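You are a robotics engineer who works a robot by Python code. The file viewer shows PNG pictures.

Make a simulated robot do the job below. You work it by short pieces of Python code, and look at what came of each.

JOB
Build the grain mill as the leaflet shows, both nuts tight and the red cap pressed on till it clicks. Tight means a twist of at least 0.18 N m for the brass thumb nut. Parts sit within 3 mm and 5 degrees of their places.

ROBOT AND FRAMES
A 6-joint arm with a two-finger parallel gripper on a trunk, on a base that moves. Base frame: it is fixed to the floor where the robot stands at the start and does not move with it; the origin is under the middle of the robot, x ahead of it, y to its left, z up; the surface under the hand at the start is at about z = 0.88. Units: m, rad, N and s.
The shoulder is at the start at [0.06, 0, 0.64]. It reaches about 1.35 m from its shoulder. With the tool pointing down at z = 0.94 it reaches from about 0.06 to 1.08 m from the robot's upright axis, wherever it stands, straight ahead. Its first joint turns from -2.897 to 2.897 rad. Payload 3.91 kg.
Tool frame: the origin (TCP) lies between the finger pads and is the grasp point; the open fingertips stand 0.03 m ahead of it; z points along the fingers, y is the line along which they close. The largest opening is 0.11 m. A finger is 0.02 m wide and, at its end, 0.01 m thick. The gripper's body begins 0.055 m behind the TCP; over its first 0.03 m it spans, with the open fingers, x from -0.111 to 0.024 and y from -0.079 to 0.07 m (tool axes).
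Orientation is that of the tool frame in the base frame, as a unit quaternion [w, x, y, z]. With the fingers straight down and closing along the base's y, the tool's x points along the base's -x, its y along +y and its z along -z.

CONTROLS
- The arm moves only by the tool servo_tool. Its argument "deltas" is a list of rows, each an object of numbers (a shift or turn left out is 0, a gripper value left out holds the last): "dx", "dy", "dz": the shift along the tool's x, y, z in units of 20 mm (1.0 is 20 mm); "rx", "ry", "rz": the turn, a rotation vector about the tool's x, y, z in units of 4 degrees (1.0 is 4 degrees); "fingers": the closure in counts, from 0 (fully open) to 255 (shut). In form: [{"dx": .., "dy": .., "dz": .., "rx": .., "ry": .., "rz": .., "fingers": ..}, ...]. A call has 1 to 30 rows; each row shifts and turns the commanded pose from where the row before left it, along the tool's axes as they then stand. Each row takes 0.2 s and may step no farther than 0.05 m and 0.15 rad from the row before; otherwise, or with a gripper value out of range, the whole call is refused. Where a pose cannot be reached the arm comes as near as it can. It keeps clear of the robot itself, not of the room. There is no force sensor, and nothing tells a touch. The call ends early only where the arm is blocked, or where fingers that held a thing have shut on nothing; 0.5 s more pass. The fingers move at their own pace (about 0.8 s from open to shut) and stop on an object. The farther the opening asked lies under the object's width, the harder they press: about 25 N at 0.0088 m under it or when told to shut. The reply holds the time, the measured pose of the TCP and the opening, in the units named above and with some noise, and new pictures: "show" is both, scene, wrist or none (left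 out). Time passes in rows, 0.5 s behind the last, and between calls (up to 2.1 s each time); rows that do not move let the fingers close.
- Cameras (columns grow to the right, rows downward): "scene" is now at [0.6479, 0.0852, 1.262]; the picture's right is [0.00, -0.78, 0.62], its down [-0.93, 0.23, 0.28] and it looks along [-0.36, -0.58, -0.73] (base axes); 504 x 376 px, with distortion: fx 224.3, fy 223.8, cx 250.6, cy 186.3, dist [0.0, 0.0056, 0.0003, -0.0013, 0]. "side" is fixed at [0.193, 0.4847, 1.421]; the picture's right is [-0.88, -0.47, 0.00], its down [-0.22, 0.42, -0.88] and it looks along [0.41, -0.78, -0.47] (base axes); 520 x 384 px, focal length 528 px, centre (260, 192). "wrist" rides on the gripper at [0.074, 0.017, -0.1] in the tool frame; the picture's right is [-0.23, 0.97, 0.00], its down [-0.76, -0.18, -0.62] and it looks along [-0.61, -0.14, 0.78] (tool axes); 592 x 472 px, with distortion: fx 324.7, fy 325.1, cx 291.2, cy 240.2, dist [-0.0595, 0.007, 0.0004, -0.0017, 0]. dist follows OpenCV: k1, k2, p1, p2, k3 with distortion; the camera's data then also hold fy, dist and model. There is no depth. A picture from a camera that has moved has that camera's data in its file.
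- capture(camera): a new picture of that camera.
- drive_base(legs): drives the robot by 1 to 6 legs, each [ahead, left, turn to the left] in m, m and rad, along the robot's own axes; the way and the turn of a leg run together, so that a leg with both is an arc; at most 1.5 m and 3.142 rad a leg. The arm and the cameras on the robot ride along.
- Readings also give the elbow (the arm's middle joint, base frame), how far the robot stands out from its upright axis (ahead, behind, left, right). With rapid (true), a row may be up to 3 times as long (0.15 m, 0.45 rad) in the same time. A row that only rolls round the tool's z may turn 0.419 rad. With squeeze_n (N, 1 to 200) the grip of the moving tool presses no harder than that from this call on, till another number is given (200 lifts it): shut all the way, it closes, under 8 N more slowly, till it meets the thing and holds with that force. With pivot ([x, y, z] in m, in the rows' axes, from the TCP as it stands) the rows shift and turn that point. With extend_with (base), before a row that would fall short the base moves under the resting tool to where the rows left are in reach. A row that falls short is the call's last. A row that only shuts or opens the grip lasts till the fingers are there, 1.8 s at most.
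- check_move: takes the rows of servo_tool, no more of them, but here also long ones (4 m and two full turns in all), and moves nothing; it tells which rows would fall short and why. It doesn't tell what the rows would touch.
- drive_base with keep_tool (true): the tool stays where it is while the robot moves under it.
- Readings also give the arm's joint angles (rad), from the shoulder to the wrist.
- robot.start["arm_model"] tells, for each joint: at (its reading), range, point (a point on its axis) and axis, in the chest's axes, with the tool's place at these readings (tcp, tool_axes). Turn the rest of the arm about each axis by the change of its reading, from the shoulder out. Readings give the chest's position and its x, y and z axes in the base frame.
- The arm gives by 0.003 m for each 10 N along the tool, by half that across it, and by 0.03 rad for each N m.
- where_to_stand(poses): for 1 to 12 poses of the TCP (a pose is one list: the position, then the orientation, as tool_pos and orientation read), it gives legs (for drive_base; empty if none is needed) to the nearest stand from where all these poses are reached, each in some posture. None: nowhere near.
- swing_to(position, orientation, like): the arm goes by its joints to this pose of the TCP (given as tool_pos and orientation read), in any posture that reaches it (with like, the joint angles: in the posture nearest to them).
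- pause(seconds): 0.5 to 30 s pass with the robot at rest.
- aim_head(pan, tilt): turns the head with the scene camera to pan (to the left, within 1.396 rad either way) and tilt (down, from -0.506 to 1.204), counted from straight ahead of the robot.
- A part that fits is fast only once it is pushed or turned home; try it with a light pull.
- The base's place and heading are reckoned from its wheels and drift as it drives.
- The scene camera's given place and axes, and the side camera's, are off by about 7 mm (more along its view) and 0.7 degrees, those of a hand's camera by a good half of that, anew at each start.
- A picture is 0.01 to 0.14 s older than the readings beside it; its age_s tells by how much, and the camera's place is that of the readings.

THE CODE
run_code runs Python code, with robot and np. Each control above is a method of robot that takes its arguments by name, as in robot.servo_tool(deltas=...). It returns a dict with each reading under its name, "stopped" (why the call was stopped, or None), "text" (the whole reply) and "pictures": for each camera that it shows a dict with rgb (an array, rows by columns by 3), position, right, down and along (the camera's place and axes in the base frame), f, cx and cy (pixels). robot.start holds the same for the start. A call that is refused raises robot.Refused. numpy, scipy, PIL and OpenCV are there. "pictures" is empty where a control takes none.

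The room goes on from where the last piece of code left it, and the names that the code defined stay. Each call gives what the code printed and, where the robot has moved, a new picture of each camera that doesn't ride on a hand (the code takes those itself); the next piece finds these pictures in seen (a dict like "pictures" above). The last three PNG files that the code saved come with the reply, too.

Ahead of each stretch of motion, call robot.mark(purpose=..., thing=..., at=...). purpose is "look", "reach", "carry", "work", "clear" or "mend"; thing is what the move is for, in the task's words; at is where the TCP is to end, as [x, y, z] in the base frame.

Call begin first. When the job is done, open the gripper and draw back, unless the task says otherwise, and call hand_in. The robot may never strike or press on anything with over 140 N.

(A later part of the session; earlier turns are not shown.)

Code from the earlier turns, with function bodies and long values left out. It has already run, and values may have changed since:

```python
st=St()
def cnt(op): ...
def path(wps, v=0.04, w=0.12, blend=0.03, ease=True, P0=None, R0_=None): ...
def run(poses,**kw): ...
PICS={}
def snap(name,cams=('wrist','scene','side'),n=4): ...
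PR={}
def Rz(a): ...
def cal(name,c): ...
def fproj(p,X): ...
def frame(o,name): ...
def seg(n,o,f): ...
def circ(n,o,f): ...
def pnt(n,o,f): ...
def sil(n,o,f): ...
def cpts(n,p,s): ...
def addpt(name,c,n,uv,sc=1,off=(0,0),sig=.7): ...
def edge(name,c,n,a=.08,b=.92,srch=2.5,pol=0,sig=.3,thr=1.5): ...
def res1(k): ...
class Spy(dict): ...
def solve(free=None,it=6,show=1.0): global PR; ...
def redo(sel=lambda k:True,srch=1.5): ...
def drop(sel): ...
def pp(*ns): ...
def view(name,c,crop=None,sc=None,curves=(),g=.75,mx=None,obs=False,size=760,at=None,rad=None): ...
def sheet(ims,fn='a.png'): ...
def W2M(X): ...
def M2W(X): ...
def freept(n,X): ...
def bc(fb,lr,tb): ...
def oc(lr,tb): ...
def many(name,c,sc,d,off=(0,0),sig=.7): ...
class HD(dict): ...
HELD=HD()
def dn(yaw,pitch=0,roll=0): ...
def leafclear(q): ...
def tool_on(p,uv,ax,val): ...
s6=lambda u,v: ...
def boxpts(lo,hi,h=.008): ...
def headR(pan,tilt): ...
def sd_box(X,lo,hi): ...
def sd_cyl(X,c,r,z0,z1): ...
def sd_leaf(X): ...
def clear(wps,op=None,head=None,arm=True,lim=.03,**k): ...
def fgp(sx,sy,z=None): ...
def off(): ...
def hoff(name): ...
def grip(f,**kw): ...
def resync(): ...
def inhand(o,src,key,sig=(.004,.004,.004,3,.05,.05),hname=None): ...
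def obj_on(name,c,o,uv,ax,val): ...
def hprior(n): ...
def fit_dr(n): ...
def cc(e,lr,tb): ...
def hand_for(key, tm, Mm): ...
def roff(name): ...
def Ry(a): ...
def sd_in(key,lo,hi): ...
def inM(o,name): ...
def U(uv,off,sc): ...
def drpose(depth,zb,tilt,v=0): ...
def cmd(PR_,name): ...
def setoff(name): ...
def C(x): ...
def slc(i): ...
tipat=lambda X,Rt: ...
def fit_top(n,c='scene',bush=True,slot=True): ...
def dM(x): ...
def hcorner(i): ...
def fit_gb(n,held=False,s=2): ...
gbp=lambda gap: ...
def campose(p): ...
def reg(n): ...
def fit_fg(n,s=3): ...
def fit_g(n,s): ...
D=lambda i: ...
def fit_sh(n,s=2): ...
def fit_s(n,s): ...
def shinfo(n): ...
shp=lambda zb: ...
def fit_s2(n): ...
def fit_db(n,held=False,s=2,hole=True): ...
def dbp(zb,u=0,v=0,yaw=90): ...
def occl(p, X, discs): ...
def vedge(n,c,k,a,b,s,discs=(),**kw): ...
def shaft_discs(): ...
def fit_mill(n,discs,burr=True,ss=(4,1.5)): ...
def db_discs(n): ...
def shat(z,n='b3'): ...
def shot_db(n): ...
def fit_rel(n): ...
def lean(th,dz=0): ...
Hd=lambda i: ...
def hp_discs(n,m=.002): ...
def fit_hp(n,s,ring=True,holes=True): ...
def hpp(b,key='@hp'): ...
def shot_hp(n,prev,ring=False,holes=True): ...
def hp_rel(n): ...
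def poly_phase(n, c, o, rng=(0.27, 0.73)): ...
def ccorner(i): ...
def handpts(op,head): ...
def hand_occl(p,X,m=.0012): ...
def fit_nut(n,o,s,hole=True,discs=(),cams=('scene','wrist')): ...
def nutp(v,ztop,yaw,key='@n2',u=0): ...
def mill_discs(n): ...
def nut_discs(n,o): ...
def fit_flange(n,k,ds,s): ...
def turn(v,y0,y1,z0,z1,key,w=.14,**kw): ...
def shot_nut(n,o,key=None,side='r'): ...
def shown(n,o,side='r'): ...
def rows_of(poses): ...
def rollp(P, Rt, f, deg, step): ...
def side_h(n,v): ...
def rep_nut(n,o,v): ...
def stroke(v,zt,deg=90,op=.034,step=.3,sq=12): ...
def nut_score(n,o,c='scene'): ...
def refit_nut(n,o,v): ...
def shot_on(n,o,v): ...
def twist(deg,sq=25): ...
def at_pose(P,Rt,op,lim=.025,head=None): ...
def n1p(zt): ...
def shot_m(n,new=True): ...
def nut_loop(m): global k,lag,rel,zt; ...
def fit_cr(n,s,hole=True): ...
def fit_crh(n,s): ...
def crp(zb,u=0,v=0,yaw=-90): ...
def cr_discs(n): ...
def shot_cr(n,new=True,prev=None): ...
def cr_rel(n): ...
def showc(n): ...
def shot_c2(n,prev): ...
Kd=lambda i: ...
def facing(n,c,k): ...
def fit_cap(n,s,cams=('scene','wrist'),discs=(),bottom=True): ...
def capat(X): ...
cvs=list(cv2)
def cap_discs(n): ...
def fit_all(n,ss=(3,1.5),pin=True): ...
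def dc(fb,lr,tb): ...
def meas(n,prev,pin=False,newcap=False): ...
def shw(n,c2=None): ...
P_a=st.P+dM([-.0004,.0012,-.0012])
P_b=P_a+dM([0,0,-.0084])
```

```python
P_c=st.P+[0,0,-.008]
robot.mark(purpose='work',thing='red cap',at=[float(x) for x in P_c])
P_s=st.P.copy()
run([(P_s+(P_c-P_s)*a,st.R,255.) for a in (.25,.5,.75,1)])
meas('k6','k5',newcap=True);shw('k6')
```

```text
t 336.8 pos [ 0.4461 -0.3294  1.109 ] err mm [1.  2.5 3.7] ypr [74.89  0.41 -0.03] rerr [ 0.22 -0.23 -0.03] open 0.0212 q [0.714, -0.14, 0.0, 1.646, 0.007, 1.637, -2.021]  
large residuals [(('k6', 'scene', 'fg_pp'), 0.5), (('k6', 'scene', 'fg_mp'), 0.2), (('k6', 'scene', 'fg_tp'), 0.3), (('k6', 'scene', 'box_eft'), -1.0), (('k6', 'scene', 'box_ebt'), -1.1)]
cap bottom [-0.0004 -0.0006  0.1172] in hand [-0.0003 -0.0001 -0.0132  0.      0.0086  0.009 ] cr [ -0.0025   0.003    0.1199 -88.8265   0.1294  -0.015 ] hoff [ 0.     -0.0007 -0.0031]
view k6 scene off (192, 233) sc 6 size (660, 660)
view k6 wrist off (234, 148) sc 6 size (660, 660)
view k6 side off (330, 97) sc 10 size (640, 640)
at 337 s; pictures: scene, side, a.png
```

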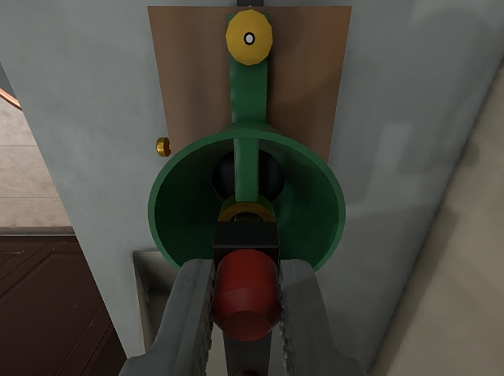

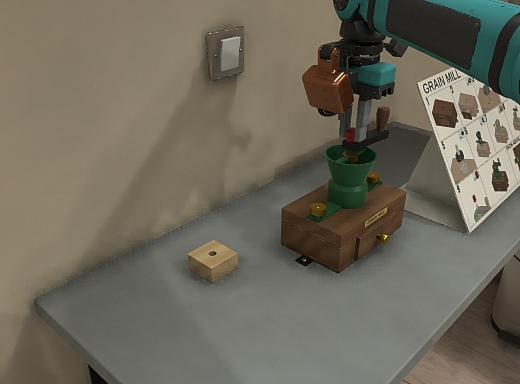

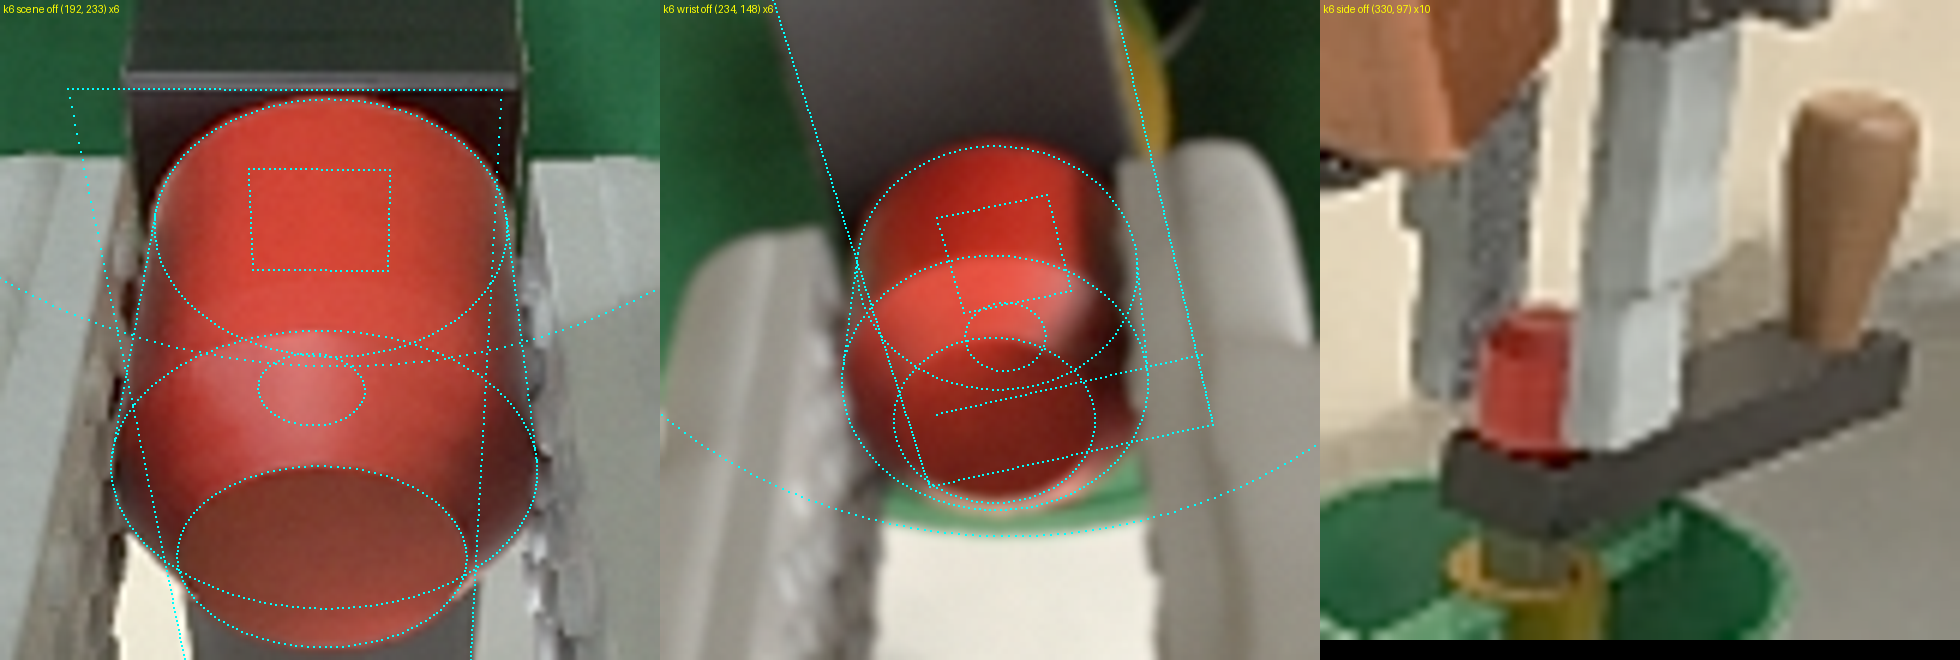

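```python
P_s=st.P.copy();P_c=st.P+[0,0,-.005]
robot.mark(purpose='work',thing='red cap',at=[float(x) for x in P_c])
run([(P_s+(P_c-P_s)*a,st.R,255.) for a in (.35,.7,1)])
PR['#cr_k6'][:]=[-.0004,-.0005,.1156,-90,.07,0]
meas('k7','k6',newcap=True);shw('k7')
```

```text
t 337.6 pos [ 0.4453 -0.3305  1.1072] err mm [0.2 1.4 6.9] ypr [74.89  0.34 -0.12] rerr [ 0.13 -0.3  -0.03] open 0.0212 q [0.712, -0.14, 0.0, 1.648, 0.007, 1.634, -2.019]  
large residuals [(('k7', 'scene', 'fg_pp'), 0.6), (('k7', 'scene', 'box_eft'), -0.8), (('k7', 'scene', 'box_ebt'), -1.1), (('k7', 'scene', 'cr_eht'), 0.3)]
cap bottom [-0.0006 -0.0001  0.1162] in hand [-0.0003 -0.0002 -0.0133  0.      0.0091  0.0063] cr [ -0.0008   0.0019   0.1181 -90.1431   0.1115  -0.0047] hoff [ 0.0002 -0.0012 -0.0072]
view k7 scene off (192, 237) sc 6 size (660, 660)
view k7 wrist off (233, 148) sc 6 size (660, 660)
view k7 side off (330, 97) sc 10 size (640, 640)
at 338 s; pictures: scene, side, a.png
```

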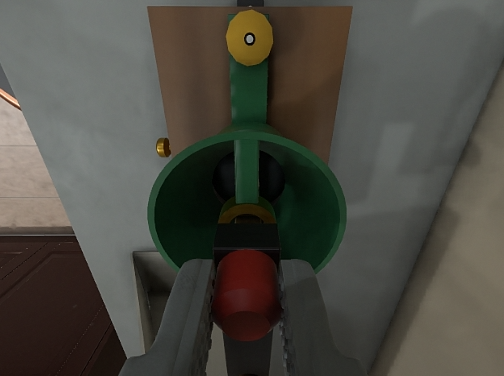

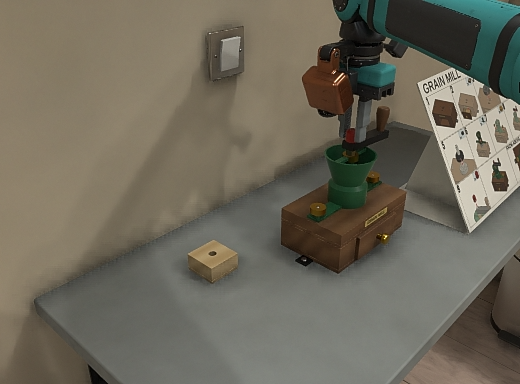

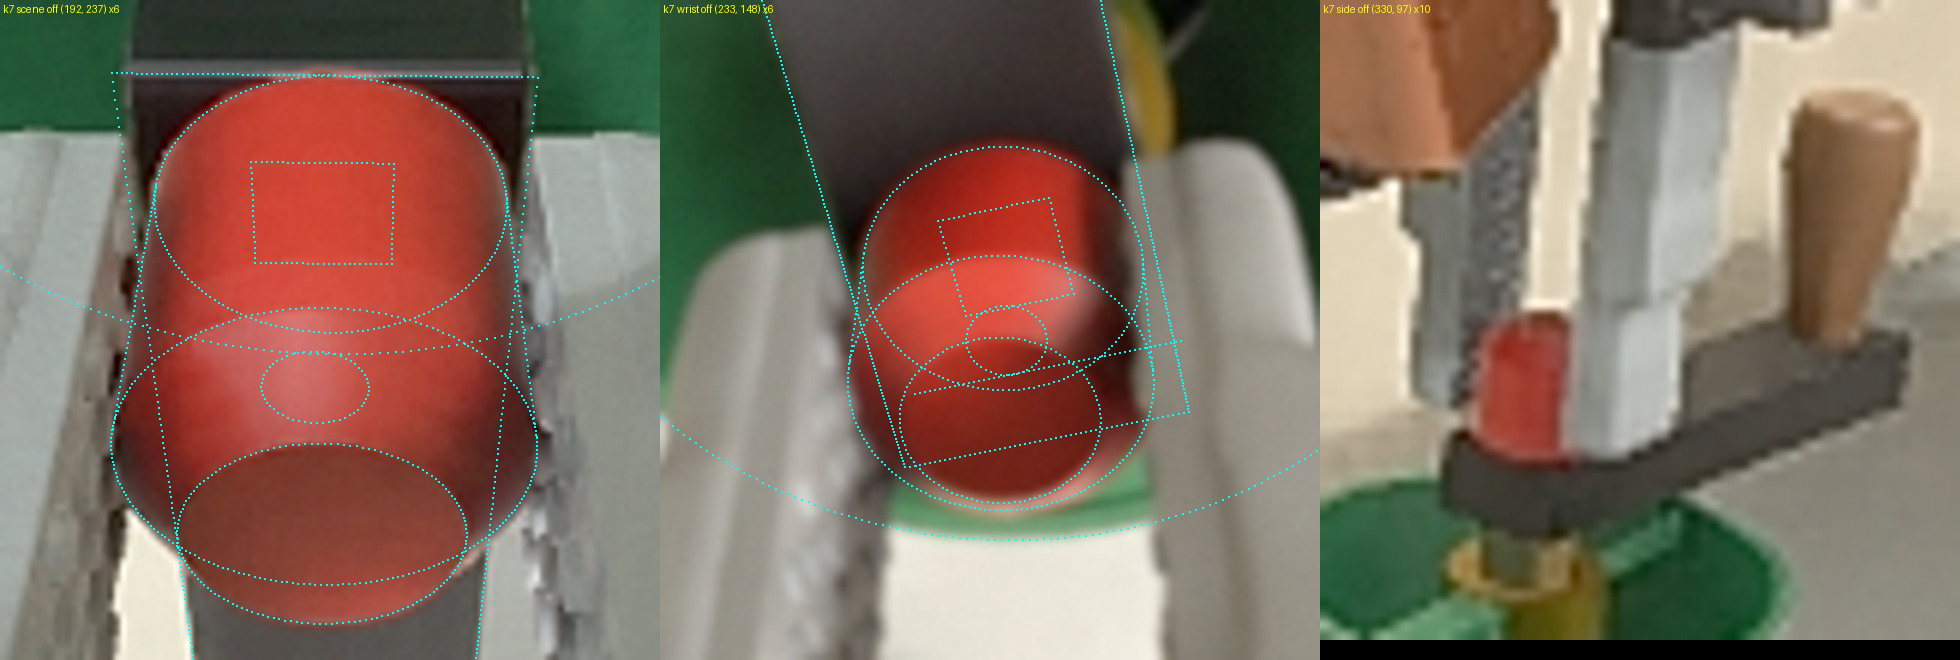

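```python
from scipy import ndimage as ndi, optimize as opt_
def shift_of(n0,n1,box,c='side',x0=(0,0)):
    A=PICS[n0][c]['rgbf'];B=PICS[n1][c]['rgbf'];x_0,y_0,x_1,y_1=box
    A=ndi.gaussian_filter(A,(.6,.6,0));B=ndi.gaussian_filter(B,(.6,.6,0))
    yy,xx=np.mgrid[y_0:y_1,x_0:x_1];a=A[y_0:y_1,x_0:x_1]
    def res(d):
        b=np.stack([ndi.map_coordinates(B[...,k],[yy+d[1],xx+d[0]],order=3) for k in range(3)],-1)
        return (b*d[2]-a).ravel()
    best=min((opt_.least_squares(res,[x0[0],x0[1]+e,1.],diff_step=None) for e in (-3,0,3)),key=lambda s_:s_.cost)
    return best.x[:2].round(2),round(float(np.sqrt(2*best.cost/a.size)),1)
for m in ('c5','c6','c7','c8','k3','k4','k5','k6','k7'):
    if 'side' in PICS[m]: print(m,HELD.get(('cr',m)),inM('cr',m),shift_of('k4',m,(374,103,394,128)),shift_of('k4',m,(378,128,394,143)),shift_of('k4',m,(338,141,347,148)))
sheet([view(m,'side',at=M2W([0,-.035,.125]),rad=32,sc=7) for m in ('c6','c7','c8','k7')],'a.png')
```

```text
c5 @cr (array([-0.    , -0.0001,  0.1295]), array([-89.9017,  -0.432 ,  -0.0891])) (array([1.08, 7.09]), 28.5) (array([0., 3.]), 14.3) (array([0., 0.]), 14.3)
c6 @cr (array([-0.0006,  0.0002,  0.1271]), array([-89.9199,  -0.3667,  -0.0682])) (array([ 0.01, -6.09]), 32.6) (array([0., 3.]), 15.0) (array([0., 0.]), 12.0)
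c7 @cr (array([-0.001 ,  0.0012,  0.1145]), array([-89.9622,  -0.2417,  -0.0364])) (array([-0.02,  2.12]), 33.1) (array([0., 3.]), 19.1) (array([0., 0.]), 7.8)
c8 #cr1 (array([-0.0012, -0.0008,  0.1156]), array([-90.1501,   5.0273,  -0.5037])) (array([-0.84,  2.67]), 25.8) (array([ 0.08, -0.8 ]), 19.6) (array([ 0.24, -0.81]), 4.6)
k3 #cr2 (array([-0.0013,  0.0004,  0.1178]), array([-90.1047,   6.0377,  -0.0925])) (array([0.  , 0.06]), 1.5) (array([-0.01,  0.03]), 0.8) (array([0., 0.]), 0.5)
k4 #cr_k4 (array([-0.0012,  0.0007,  0.1181]), array([-90.1545,   7.1421,   1.3832])) (array([0., 0.]), 0.0) (array([0., 0.]), 0.0) (array([0., 0.]), 0.0)
k5 #cr_k5 (array([-0.0012,  0.0017,  0.1184]), array([-89.639 ,   7.0663,   0.7267])) (array([-0.44, -0.1 ]), 3.4) (array([0., 0.]), 3.0) (array([-0.62,  0.01]), 1.7)
k6 #cr_k6 (array([-0.0004, -0.0005,  0.1156]), array([-90.    ,   4.0107,   0.    ])) (array([-0.43, -0.16]), 3.6) (array([0., 0.]), 2.8) (array([-0.51,  0.01]), 2.4)
k7 #cr_k7 (array([-0.0008,  0.0019,  0.1181]), array([-90.1288,   6.3895,   0.256 ])) (array([-0.51, -0.3 ]), 3.9) (array([-0.19, -0.41]), 1.8) (array([-0.4 ,  0.01]), 3.2)
view c6 side off (330, 97) sc 7 size (448, 448)
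view c7 side off (330, 97) sc 7 size (448, 448)
view c8 side off (330, 97) sc 7 size (448, 448)
view k7 side off (330, 97) sc 7 size (448, 448)
at 338 s; pictures: a.png
```

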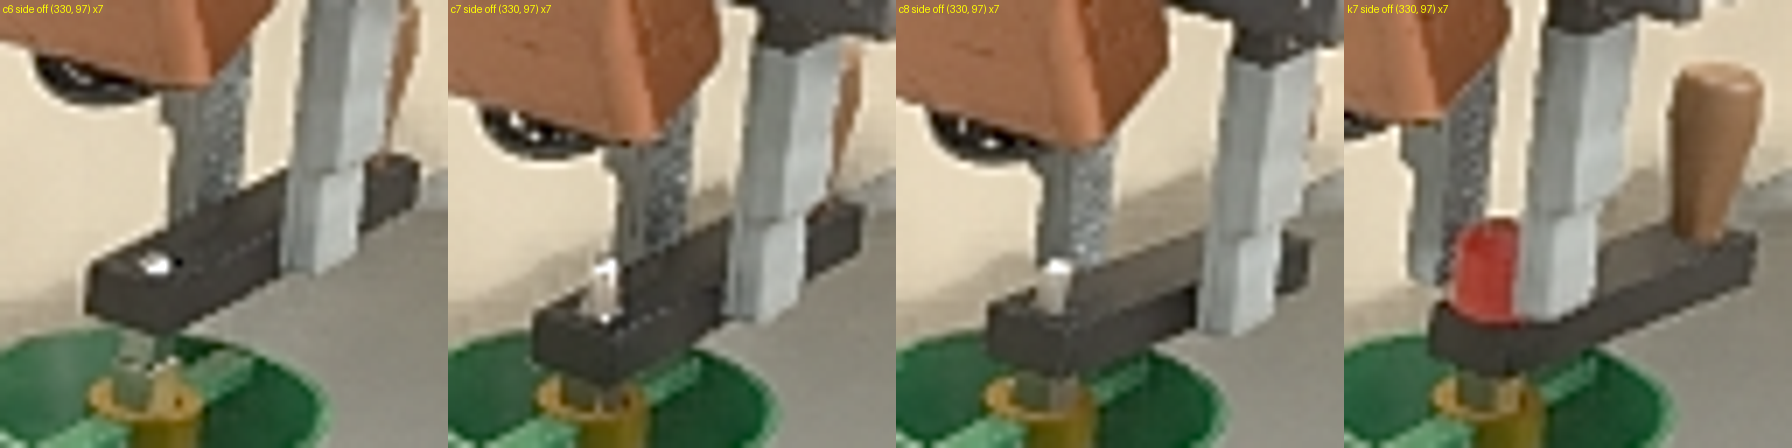

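```python
def low_edge(m,xs,y_of):
    I=PICS[m]['side']['rgbf'].mean(2);out=[]
    for x in xs:
        y0=int(round(y_of(x)));col=I[y0-5:y0+6,x];g=np.diff(col);k=int(np.argmax(g[1:-1]))+1
        w=np.clip(g[k-1:k+2],0,None);out.append(y0-5+k+.5+(w[2]-w[0])/w.sum())
    return np.array(out)
xs=np.arange(362,388)
for m in ('c6','c7','c8','k3','k4','k5','k6','k7'):
    f_={'c6':lambda x:144.5-(x-353)*.53,'c7':lambda x:151.5-(x-352)*.53}.get(m,lambda x:150.5-(x-352)*.40)
    print(m,np.round(low_edge(m,xs,f_)+(xs-352)*.53,2))
for k in ('cr_elb','cr_erb'):
    for m in ('c7','c8'):
        X=cpts(k,PICS[m]['side'],np.array([0,1.]));print(k,m,W2M(X))
sheet([view(m,'side',at=M2W([0,-.04,.11]),rad=28,sc=16,curves=['cr_elb','cr_erb','cr_elt','cr_ert','cr_ehb','cr_eht']) for m in ('c7','k7')],'a.png')
```

```text
c6 [145.77 145.49 145.77 145.7  145.35 145.64 145.42 145.64 145.78 145.57 146.1  146.64 148.38 143.27 142.22 144.75 144.28 141.81 143.13 145.29 145.63 145.74
 145.71 145.38 145.67 145.51]
c7 [154.8  154.33 154.45 154.39 152.16 151.9  152.15 151.9  152.04 152.57 153.29 153.9  150.22 149.76 153.22 149.23 150.28 149.95 149.23 152.21 151.84 151.93
 151.92 151.99 151.91 152.05]
c8 [154.8  154.41 154.86 154.94 152.92 153.45 153.73 153.75 154.04 153.98 154.24 155.63 156.16 156.93 157.53 154.4  153.45 153.81 155.34 155.87 151.56 151.42
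 155.72 156.16 156.52 156.56]
k3 [154.8  154.35 154.86 154.46 152.92 153.45 153.7  153.85 154.04 154.07 154.29 154.63 154.61 154.69 154.78 154.82 155.28 155.24 155.47 155.87 155.73 155.93
 155.95 156.15 156.52 156.55]
k4 [154.75 154.44 154.86 154.48 152.92 153.45 153.7  153.88 154.04 154.05 154.26 154.63 154.61 154.69 154.79 154.82 155.28 155.31 155.45 155.87 155.76 155.93
 155.97 156.13 156.52 156.51]
k5 [154.78 154.36 154.86 154.39 152.92 153.44 153.43 153.51 153.51 153.78 154.1  154.08 154.16 154.44 154.37 154.75 154.77 154.9  155.34 155.2  155.4  155.44
 155.67 155.99 156.02 156.05]
k6 [154.8  154.22 154.5  154.41 152.92 153.44 153.45 153.56 153.7  153.8  154.1  154.08 154.26 154.61 154.38 154.75 154.76 154.97 155.34 155.27 155.4  155.43
 155.66 155.99 156.09 156.06]
k7 [154.8  154.41 154.46 154.4  152.92 153.45 153.42 153.51 153.51 153.76 154.1  153.93 154.16 154.18 154.29 154.75 154.52 154.81 154.8  155.05 155.4  155.33
 155.46 155.5  155.83 156.05]
cr_elb c7 [[ 0.0107  0.013   0.1018]
 [ 0.0108 -0.1035  0.1023]]
cr_elb c8 [[ 0.0104  0.012   0.1038]
 [ 0.0101 -0.104   0.0936]]
cr_erb c7 [[-0.0127  0.013   0.1018]
 [-0.0127 -0.1035  0.1023]]
cr_erb c8 [[-0.013   0.0121  0.104 ]
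 [-0.0133 -0.104   0.0938]]
view c7 side off (335, 109) sc 16 size (896, 896)
view k7 side off (335, 109) sc 16 size (896, 896)
at 338 s; pictures: a.png
```

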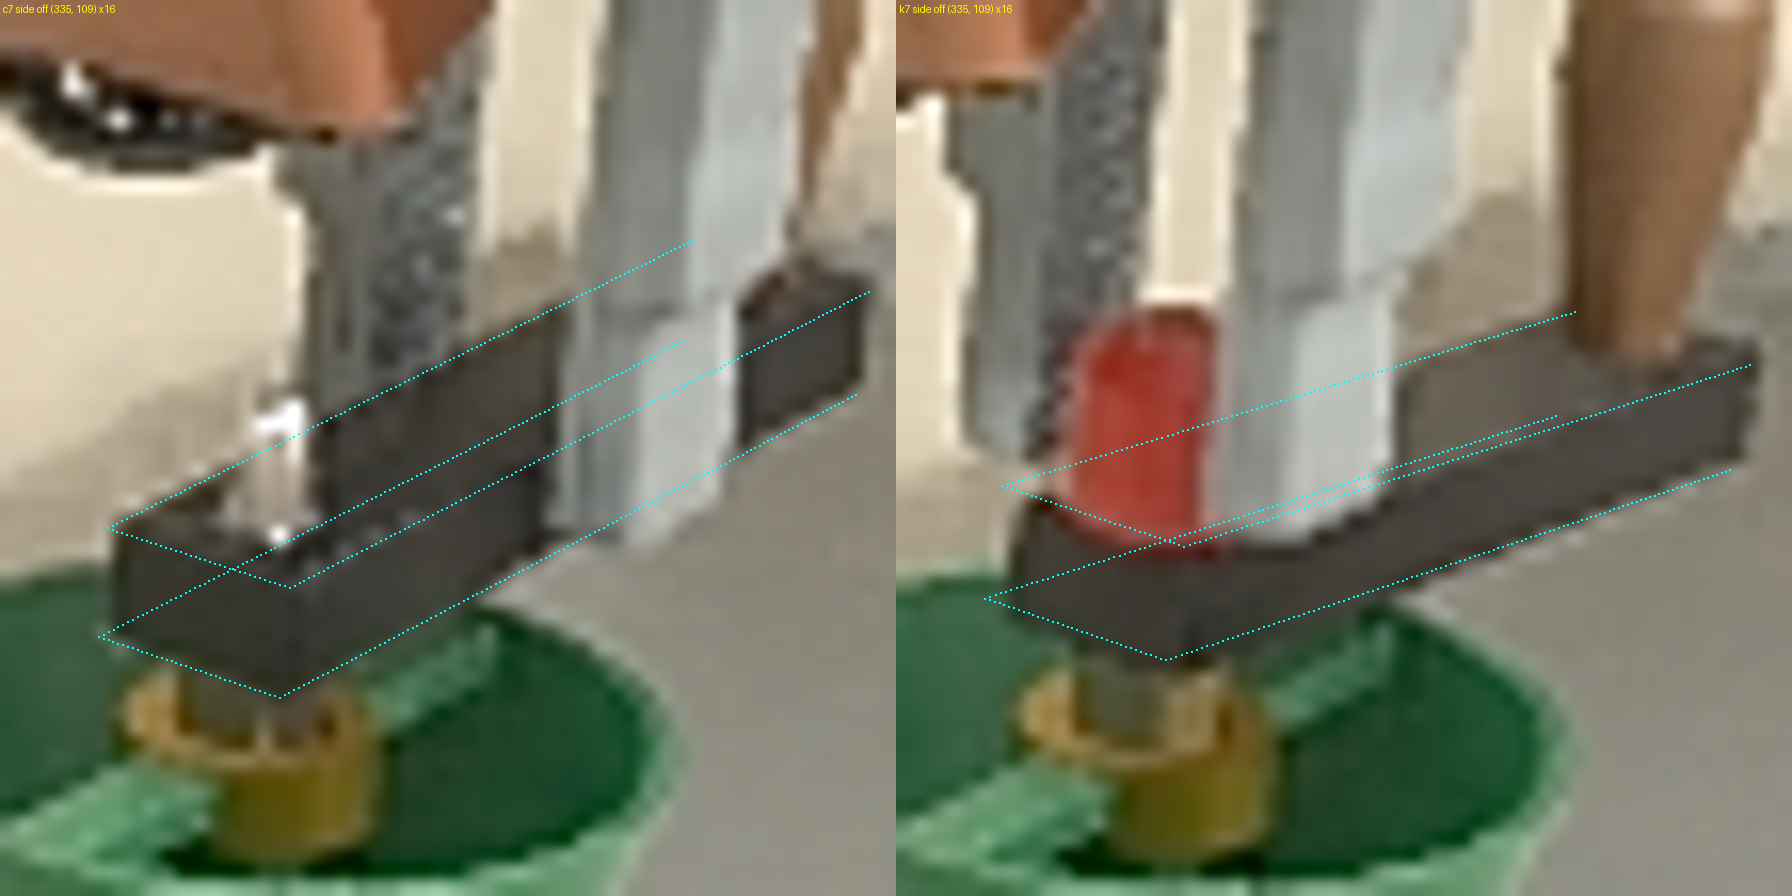

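```python
def tilt_side(m):
    xs=np.arange(368,388);y=low_edge(m,xs,lambda x:150.5-(x-352)*.43);k,b=np.polyfit(xs-352,y,1)
    print(m,'slope',round(k,3),'y352',round(b,2),'y385',round(b+33*k,2),'tilt~',round(np.degrees((k+.53)*1.9/3.24)-.24,2))
P_s=st.P.copy();P_c=st.P+[0,0,-.0035]
robot.mark(purpose='work',thing='red cap',at=[float(x) for x in P_c])
run([(P_s+(P_c-P_s)*a,st.R,255.) for a in (.4,.75,1)])
PR['#cr_k7'][:]=[-.0004,-.0005,.1156,-90,.07,0]
meas('k8','k7',newcap=True);shw('k8',[])
for m in ('k4','k5','k6','k7','k8'): tilt_side(m)
```

```text
t 338.3 pos [ 0.4456 -0.3303  1.107 ] err mm [ 0.5  1.6 10.2] ypr [74.89  0.27 -0.21] rerr [ 0.04 -0.37 -0.03] open 0.021 q [0.712, -0.141, 0.0, 1.653, 0.005, 1.628, -2.019]  
large residuals [(('k8', 'scene', 'box_eft'), -0.6), (('k8', 'scene', 'box_ebt'), -0.8)]
cap bottom [-0.0005  0.      0.1162] in hand [-0.0002 -0.0002 -0.0116  0.      0.0072  0.0038] cr [ -0.0008   0.0019   0.1179 -90.3933   0.1058   0.0036] hoff [ 0.0001 -0.0013 -0.009 ]
view k8 scene off (192, 241) sc 6 size (660, 660)
view k8 wrist off (233, 150) sc 6 size (660, 660)
view k8 side off (330, 97) sc 10 size (640, 640)
k4 slope -0.381 y352 151.32 y385 138.73 tilt~ 4.75
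k5 slope -0.384 y352 151.02 y385 138.35 tilt~ 4.67
k6 slope -0.387 y352 151.14 y385 138.36 tilt~ 4.56
k7 slope -0.396 y352 151.19 y385 138.14 tilt~ 4.27
k8 slope -0.397 y352 151.27 y385 138.16 tilt~ 4.22
at 338 s; pictures: scene, side, a.png
```

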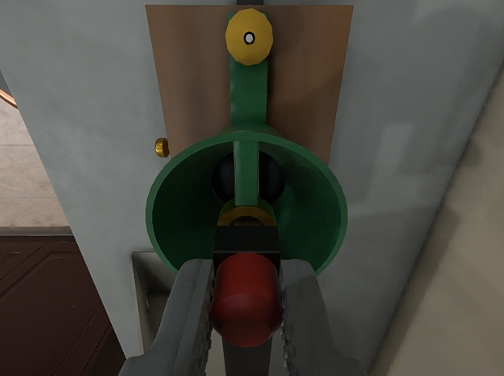

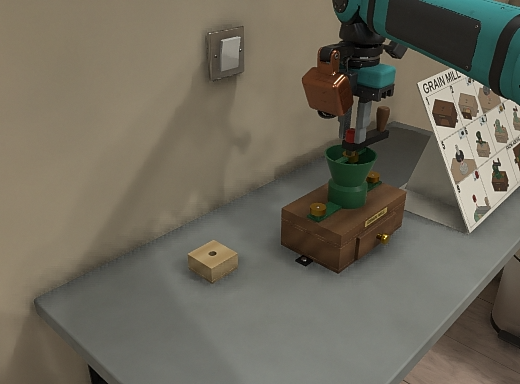

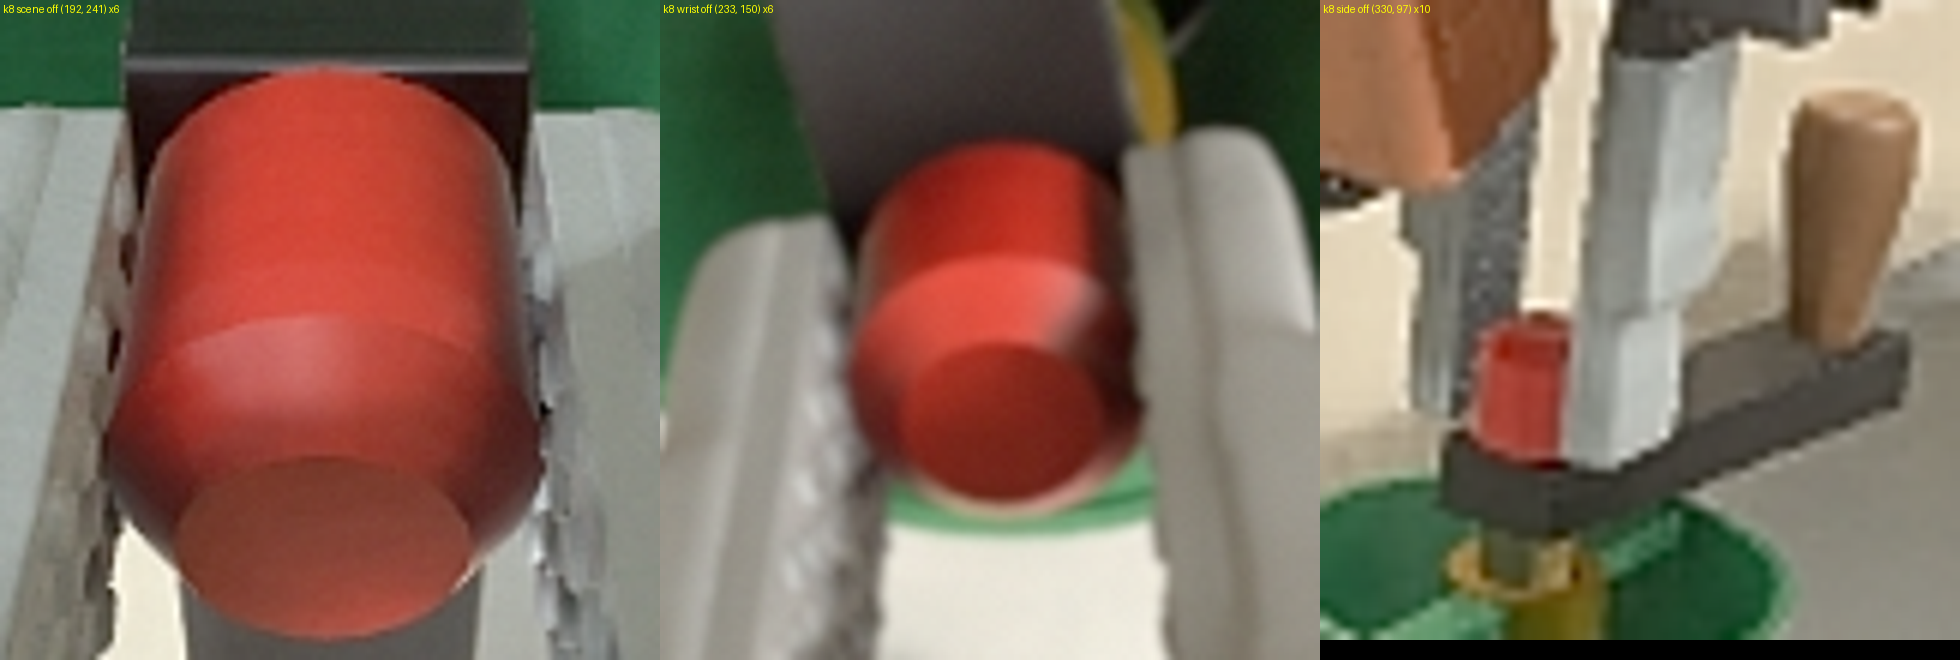

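```python
P_s=st.P.copy();P_c=st.P+[0,0,.0102+.0028]
robot.mark(purpose='work',thing='red cap',at=[float(x) for x in P_c])
run([(P_s+(P_c-P_s)*a,st.R,255.) for a in (.3,.6,.8,.92,1)])
PR['#cr_k8'][:]=[-.0004,-.0005,.117,-90,.07,0]
meas('k9','k8',newcap=True)
for m in ('k8','k9'): tilt_side(m)
sheet([view(m,'scene',at=M2W([0,0,.11]),rad=60,sc=4) for m in ('k8','k9')]+[view(m,'side',at=M2W([0,-.035,.125]),rad=32,sc=8) for m in ('k8','k9')],'a.png')
```

```text
t 339.3 pos [ 0.4453 -0.329   1.1059] err mm [ 0.2  2.9 -3.9] ypr [74.72  0.3   0.2 ] rerr [ 0.17  0.02 -0.19] open 0.021 q [0.712, -0.14, 0.0, 1.649, 0.005, 1.635, -2.018]  
large residuals [(('k9', 'scene', 'fg_pp'), 0.3), (('k9', 'scene', 'fg_mp'), 0.3), (('k9', 'scene', 'box_eft'), -0.8), (('k9', 'scene', 'box_ebt'), -1.0)]
cap bottom [-0.0003  0.0001  0.1164] in hand [-0.0003 -0.0002 -0.0115 -0.      0.0107  0.0054] cr [ -0.0004  -0.0009   0.1177 -90.8219   0.0798   0.0024] hoff [-0.0004 -0.0012  0.004 ]
k8 slope -0.397 y352 151.27 y385 138.16 tilt~ 4.22
k9 slope -0.391 y352 151.07 y385 138.17 tilt~ 4.44
view k8 scene off (188, 202) sc 4 size (480, 480)
view k9 scene off (187, 202) sc 4 size (480, 480)
view k8 side off (330, 97) sc 8 size (512, 512)
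view k9 side off (330, 97) sc 8 size (512, 512)
at 339 s; pictures: scene, side, a.png
```

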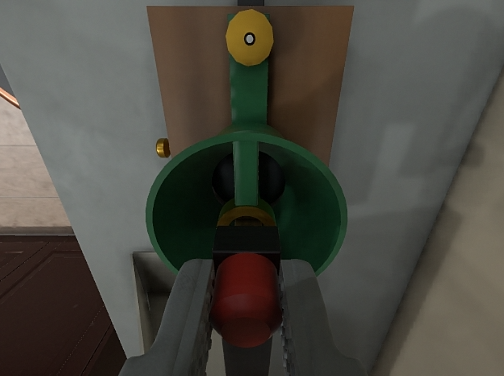

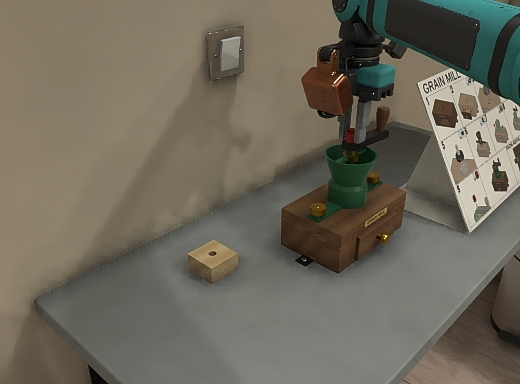

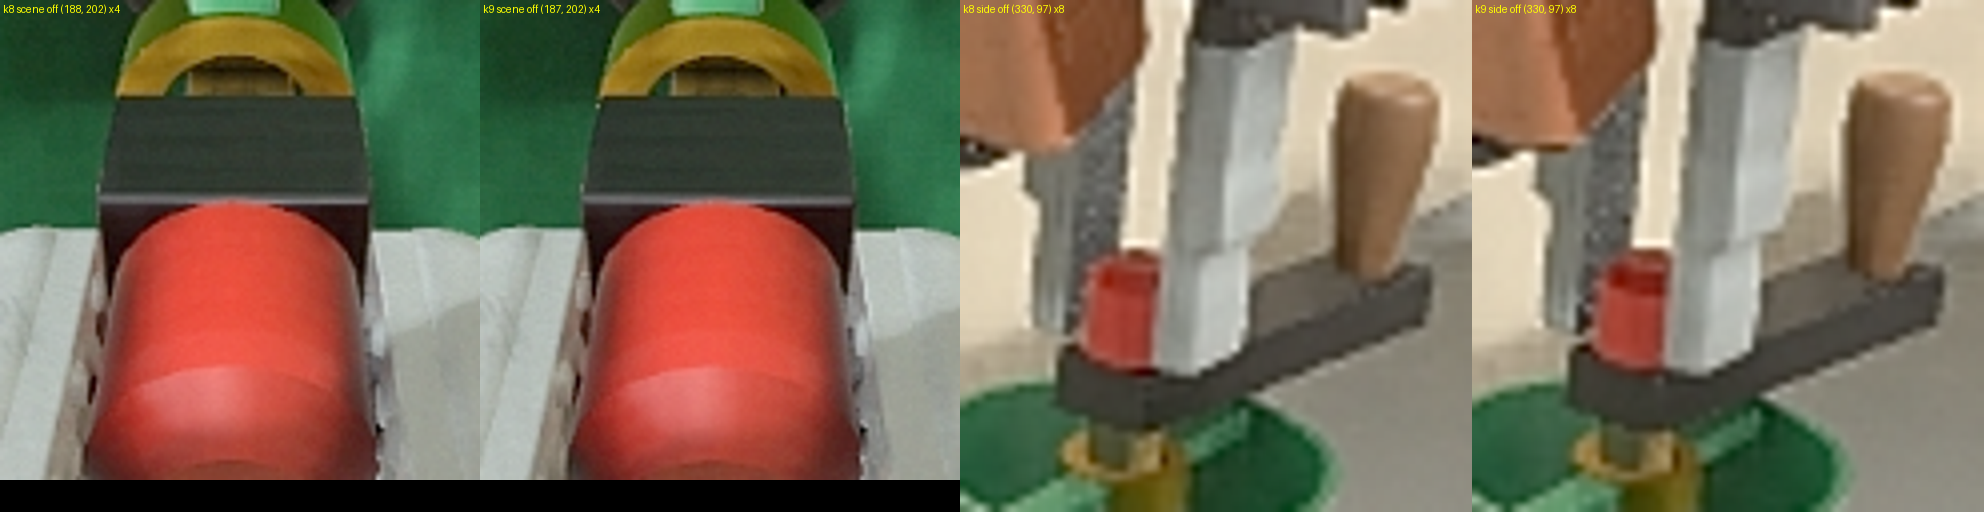

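```python
print(list(PICS))
ns=[m for m in PICS if m[0] in 'sl'][:8]
ims=[view(m,c,sc=.45) for m in ns for c in ('scene',) if c in PICS[m]]
sheet(ims,'a.png')
ims=[view(m,c,sc=.4) for m in ns for c in ('wrist',) if c in PICS[m]]
sheet(ims,'b.png')
```

```text
['start', 'over', 'leaf', 'stg', 'dpre', 'dg', 'd2', 'd3', 'dl', 'dl2', 'ds', 'dm', 'di', 'dp', 'dp2', 'g1', 'g2', 'g3', 'g4', 'g5', 's1', 's2', 's3', 's4', 's5', 'b1', 'b2', 'b3', 'b4', 'b5', 'b6', 'b7', 'b8', 'h1', 'h2', 'h3', 'h4', 'h5', 'h6', 'n1', 'n2', 'n3', 'n4', 'n5', 'n6', 'n7', 'n8', 'n9', 'n10', 'n11', 'n12', 'n13', 'n14', 'n15', 'n16', 'n17', 'n18', 'n19', 'n20', 'n21', 'n22', 'n23', 'n24', 'n25', 'n26', 'n27', 'm1', 'm2', 'm3', 'm4', 'm5', 'm6', 'm7', 'm8', 'm9', 'm10', 'm11', 'm12', 'm13', 'm14', 'm15', 'm16', 'm17', 'm18', 'c1', 'c2', 'c3', 'c4', 'c5', 'c6', 'c7', 'c8', 'k1', 'k2', 'k3', 'k4', 'k5', 'k6', 'k7', 'k8', 'k9']
view start scene off (0, 0) sc 0.45 size (226, 169)
view leaf scene off (0, 0) sc 0.45 size (226, 169)
view stg scene off (0, 0) sc 0.45 size (226, 169)
view s1 scene off (0, 0) sc 0.45 size (226, 169)
view s2 scene off (0, 0) sc 0.45 size (226, 169)
view s3 scene off (0, 0) sc 0.45 size (226, 169)
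view s4 scene off (0, 0) sc 0.45 size (226, 169)
view s5 scene off (0, 0) sc 0.45 size (226, 169)
view start wrist off (0, 0) sc 0.4 size (236, 188)
view leaf wrist off (0, 0) sc 0.4 size (236, 188)
view stg wrist off (0, 0) sc 0.4 size (236, 188)
view s1 wrist off (0, 0) sc 0.4 size (236, 188)
view s2 wrist off (0, 0) sc 0.4 size (236, 188)
view s3 wrist off (0, 0) sc 0.4 size (236, 188)
view s4 wrist off (0, 0) sc 0.4 size (236, 188)
view s5 wrist off (0, 0) sc 0.4 size (236, 188)
at 339 s; pictures: a.png, b.png
```

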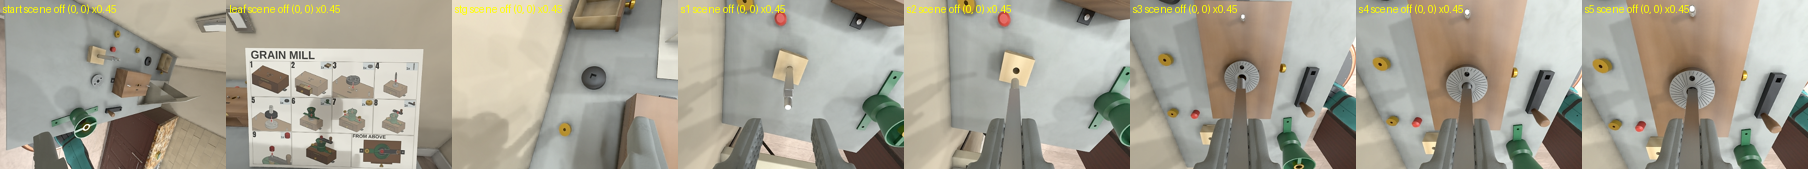

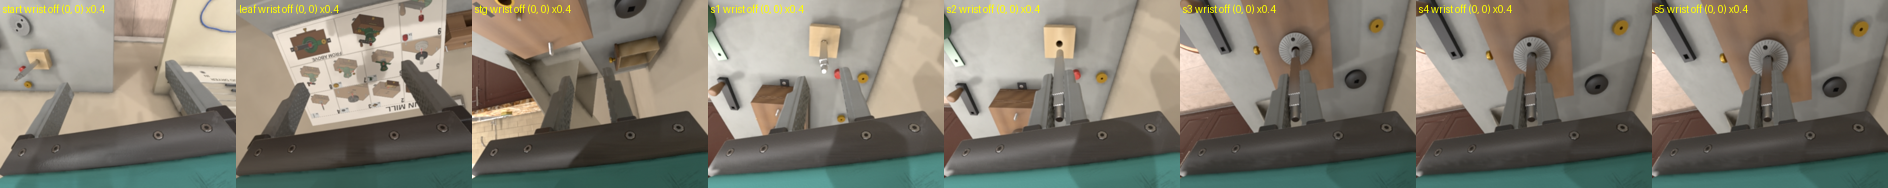

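```python
from PIL import Image
I=PICS['leaf']['scene']['rgbf']
def enl(I,x0,y0,x1,y1,s):
    A=I[y0:y1,x0:x1];A=(np.clip(A/A.max(),0,1)**.7*255).astype(np.uint8);return Image.fromarray(A).resize(((x1-x0)*s,(y1-y0)*s),Image.BICUBIC)
enl(I,45,205,425,376,5).save('a.png');enl(I,70,285,260,376,10).save('b.png')
```

```text
at 339 s; pictures: a.png, b.png
```

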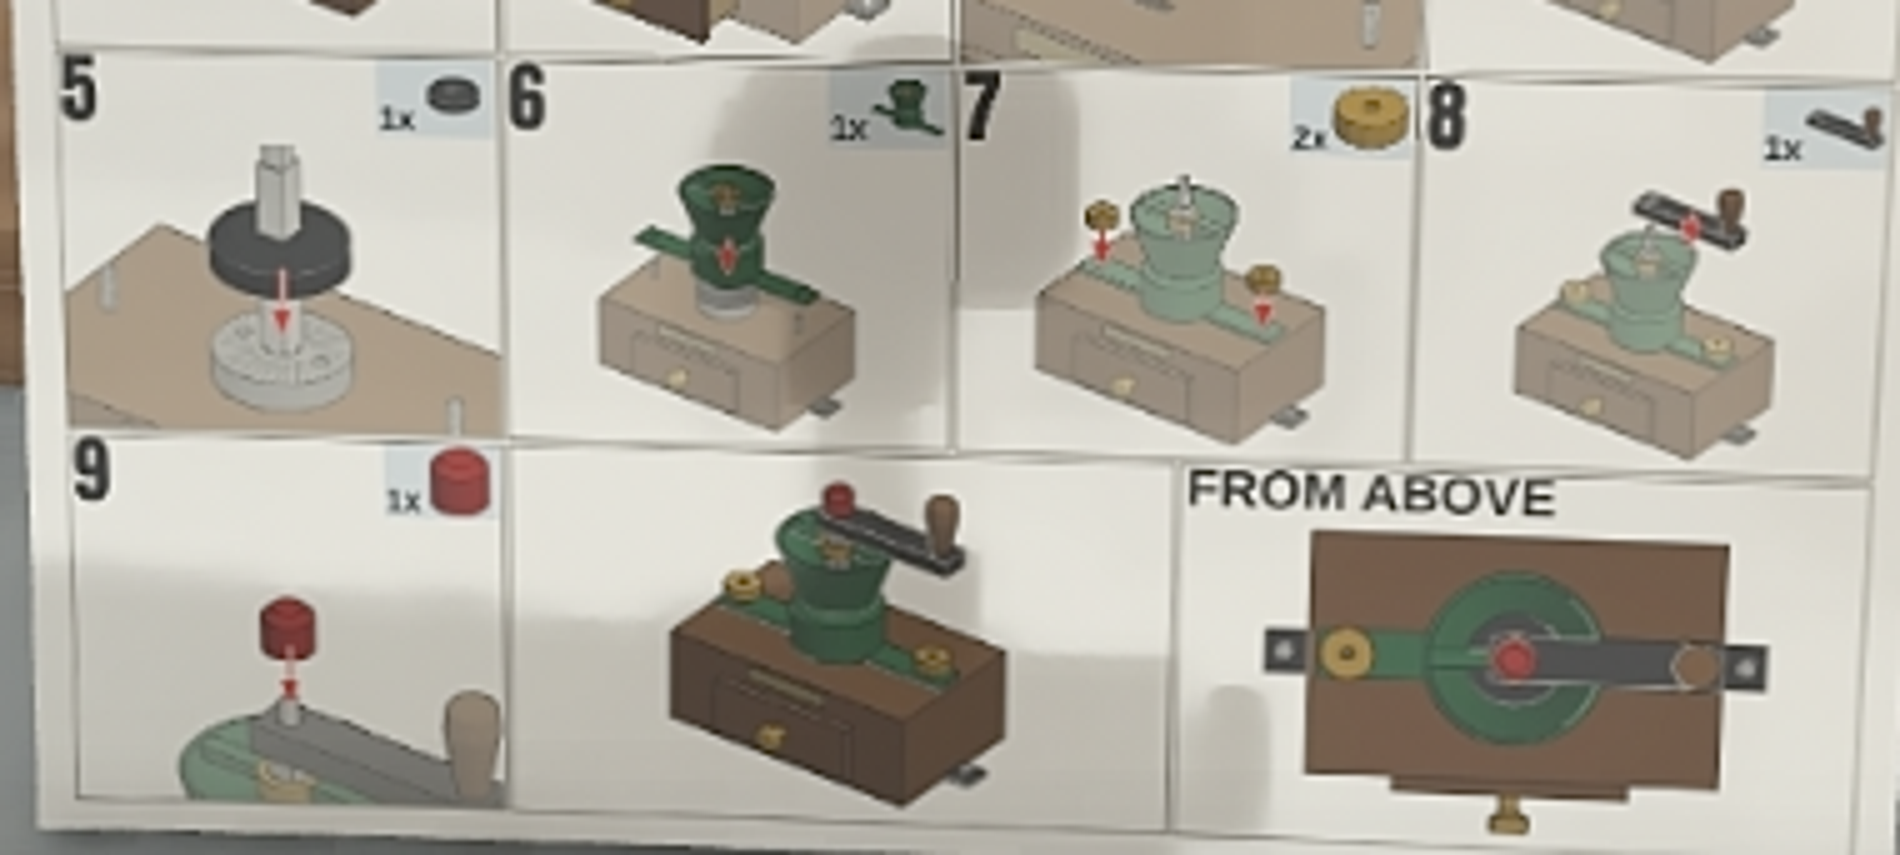

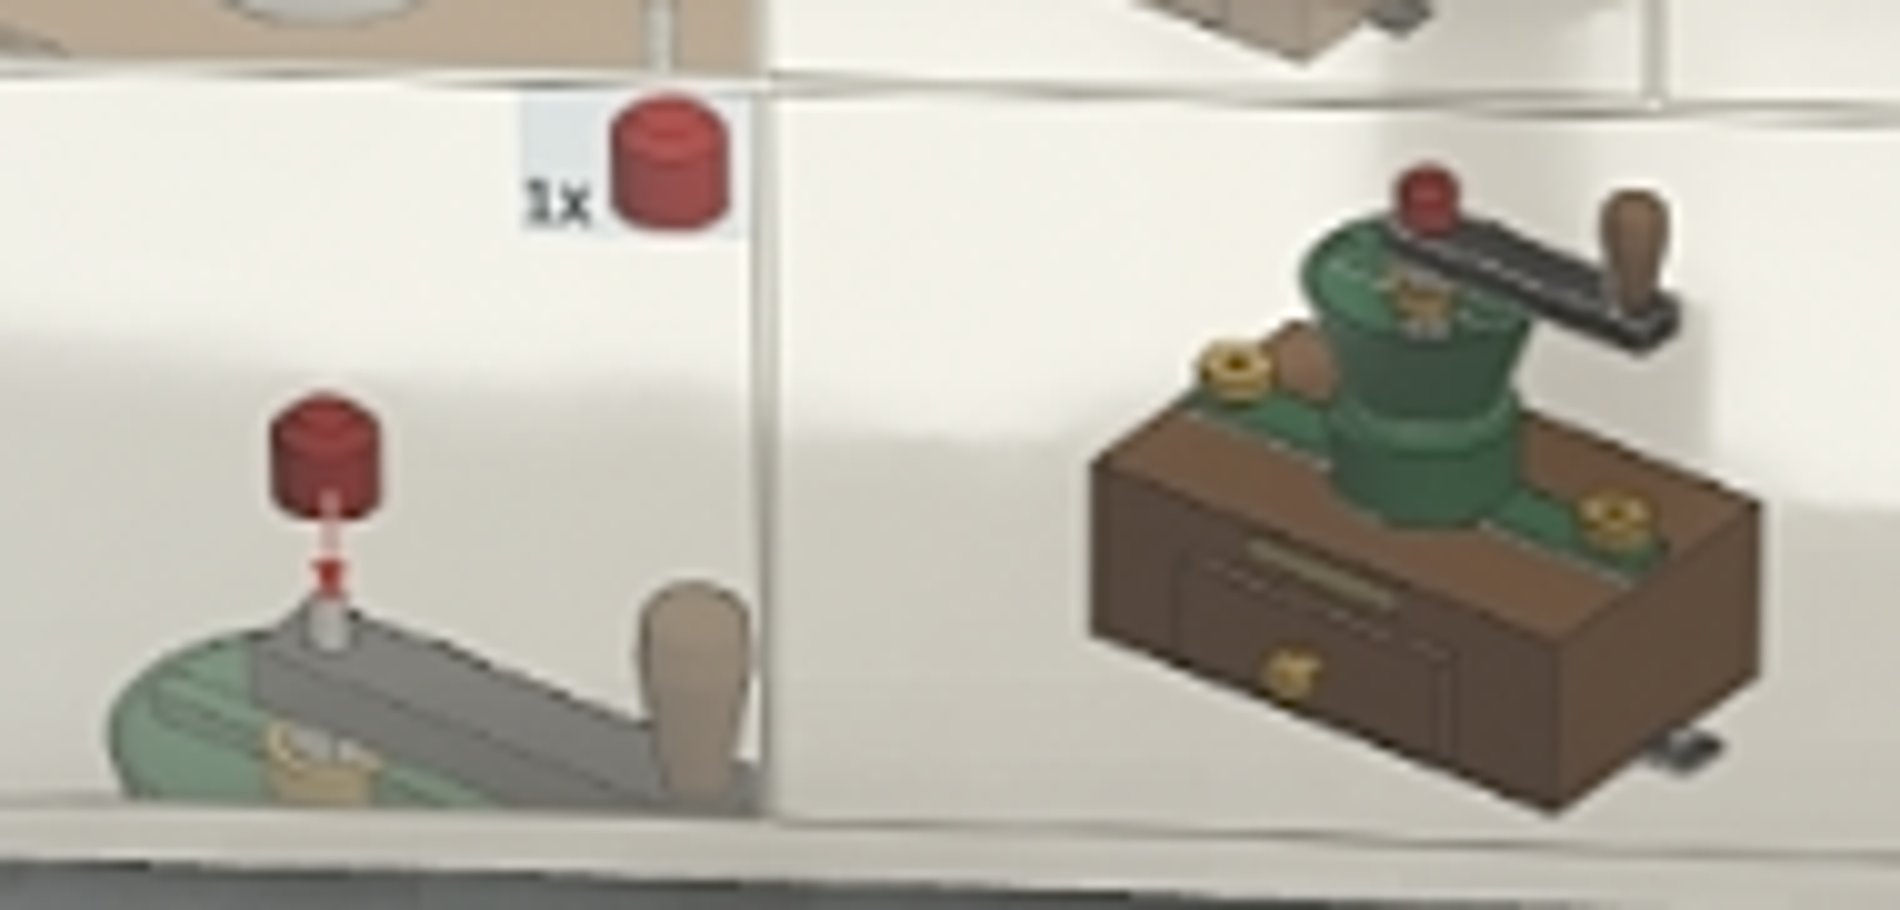

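```python
st.held=None
P_s=st.P.copy();P_e=P_s+dM([-.01,0,.11])
wps=[(P_s+[0,0,.03],st.R,cnt(.075)),(P_e,st.R,0.)]
robot.mark(purpose='clear',thing='red cap',at=[float(x) for x in P_e])
first=[(P_s+[0,0,-.002],st.R,cnt(.04)),(P_s+[0,0,-.002],st.R,cnt(.05)),(P_s+[0,0,-.002],st.R,cnt(.055)),(P_s+[0,0,-.001],st.R,cnt(.06))]
keep=(st.P,st.R,st.f);st.P,st.R,st.f=first[-1];rest=path(wps,.03,.12,.02,True);st.P,st.R,st.f=keep
run(first+list(rest))
snap('z1',n=8);reg('z1');tilt_side('z1')
sheet([view('z1','scene',sc=1.9),view('z1','wrist',sc=1.6)],'a.png')
sheet([view('z1','side',at=M2W([0,0,.04]),rad=90,sc=6)],'b.png')
```

```text
t 341.8 pos [ 0.4344 -0.3277  1.2204] err mm [-1.   1.6  0.6] ypr [74.88  0.55  0.15] rerr [ 0.4  -0.09 -0.03] open 0.1102 q [0.723, -0.108, 0.0, 1.405, 0.007, 1.848, -2.026]  
z1 slope -0.381 y352 151.36 y385 138.8 tilt~ 4.78
view z1 scene off (0, 0) sc 1.9 size (957, 714)
view z1 wrist off (0, 0) sc 1.6 size (947, 755)
view z1 side off (257, 89) sc 6 size (1080, 1080)
at 342 s; pictures: scene, side, a.png, b.png
```

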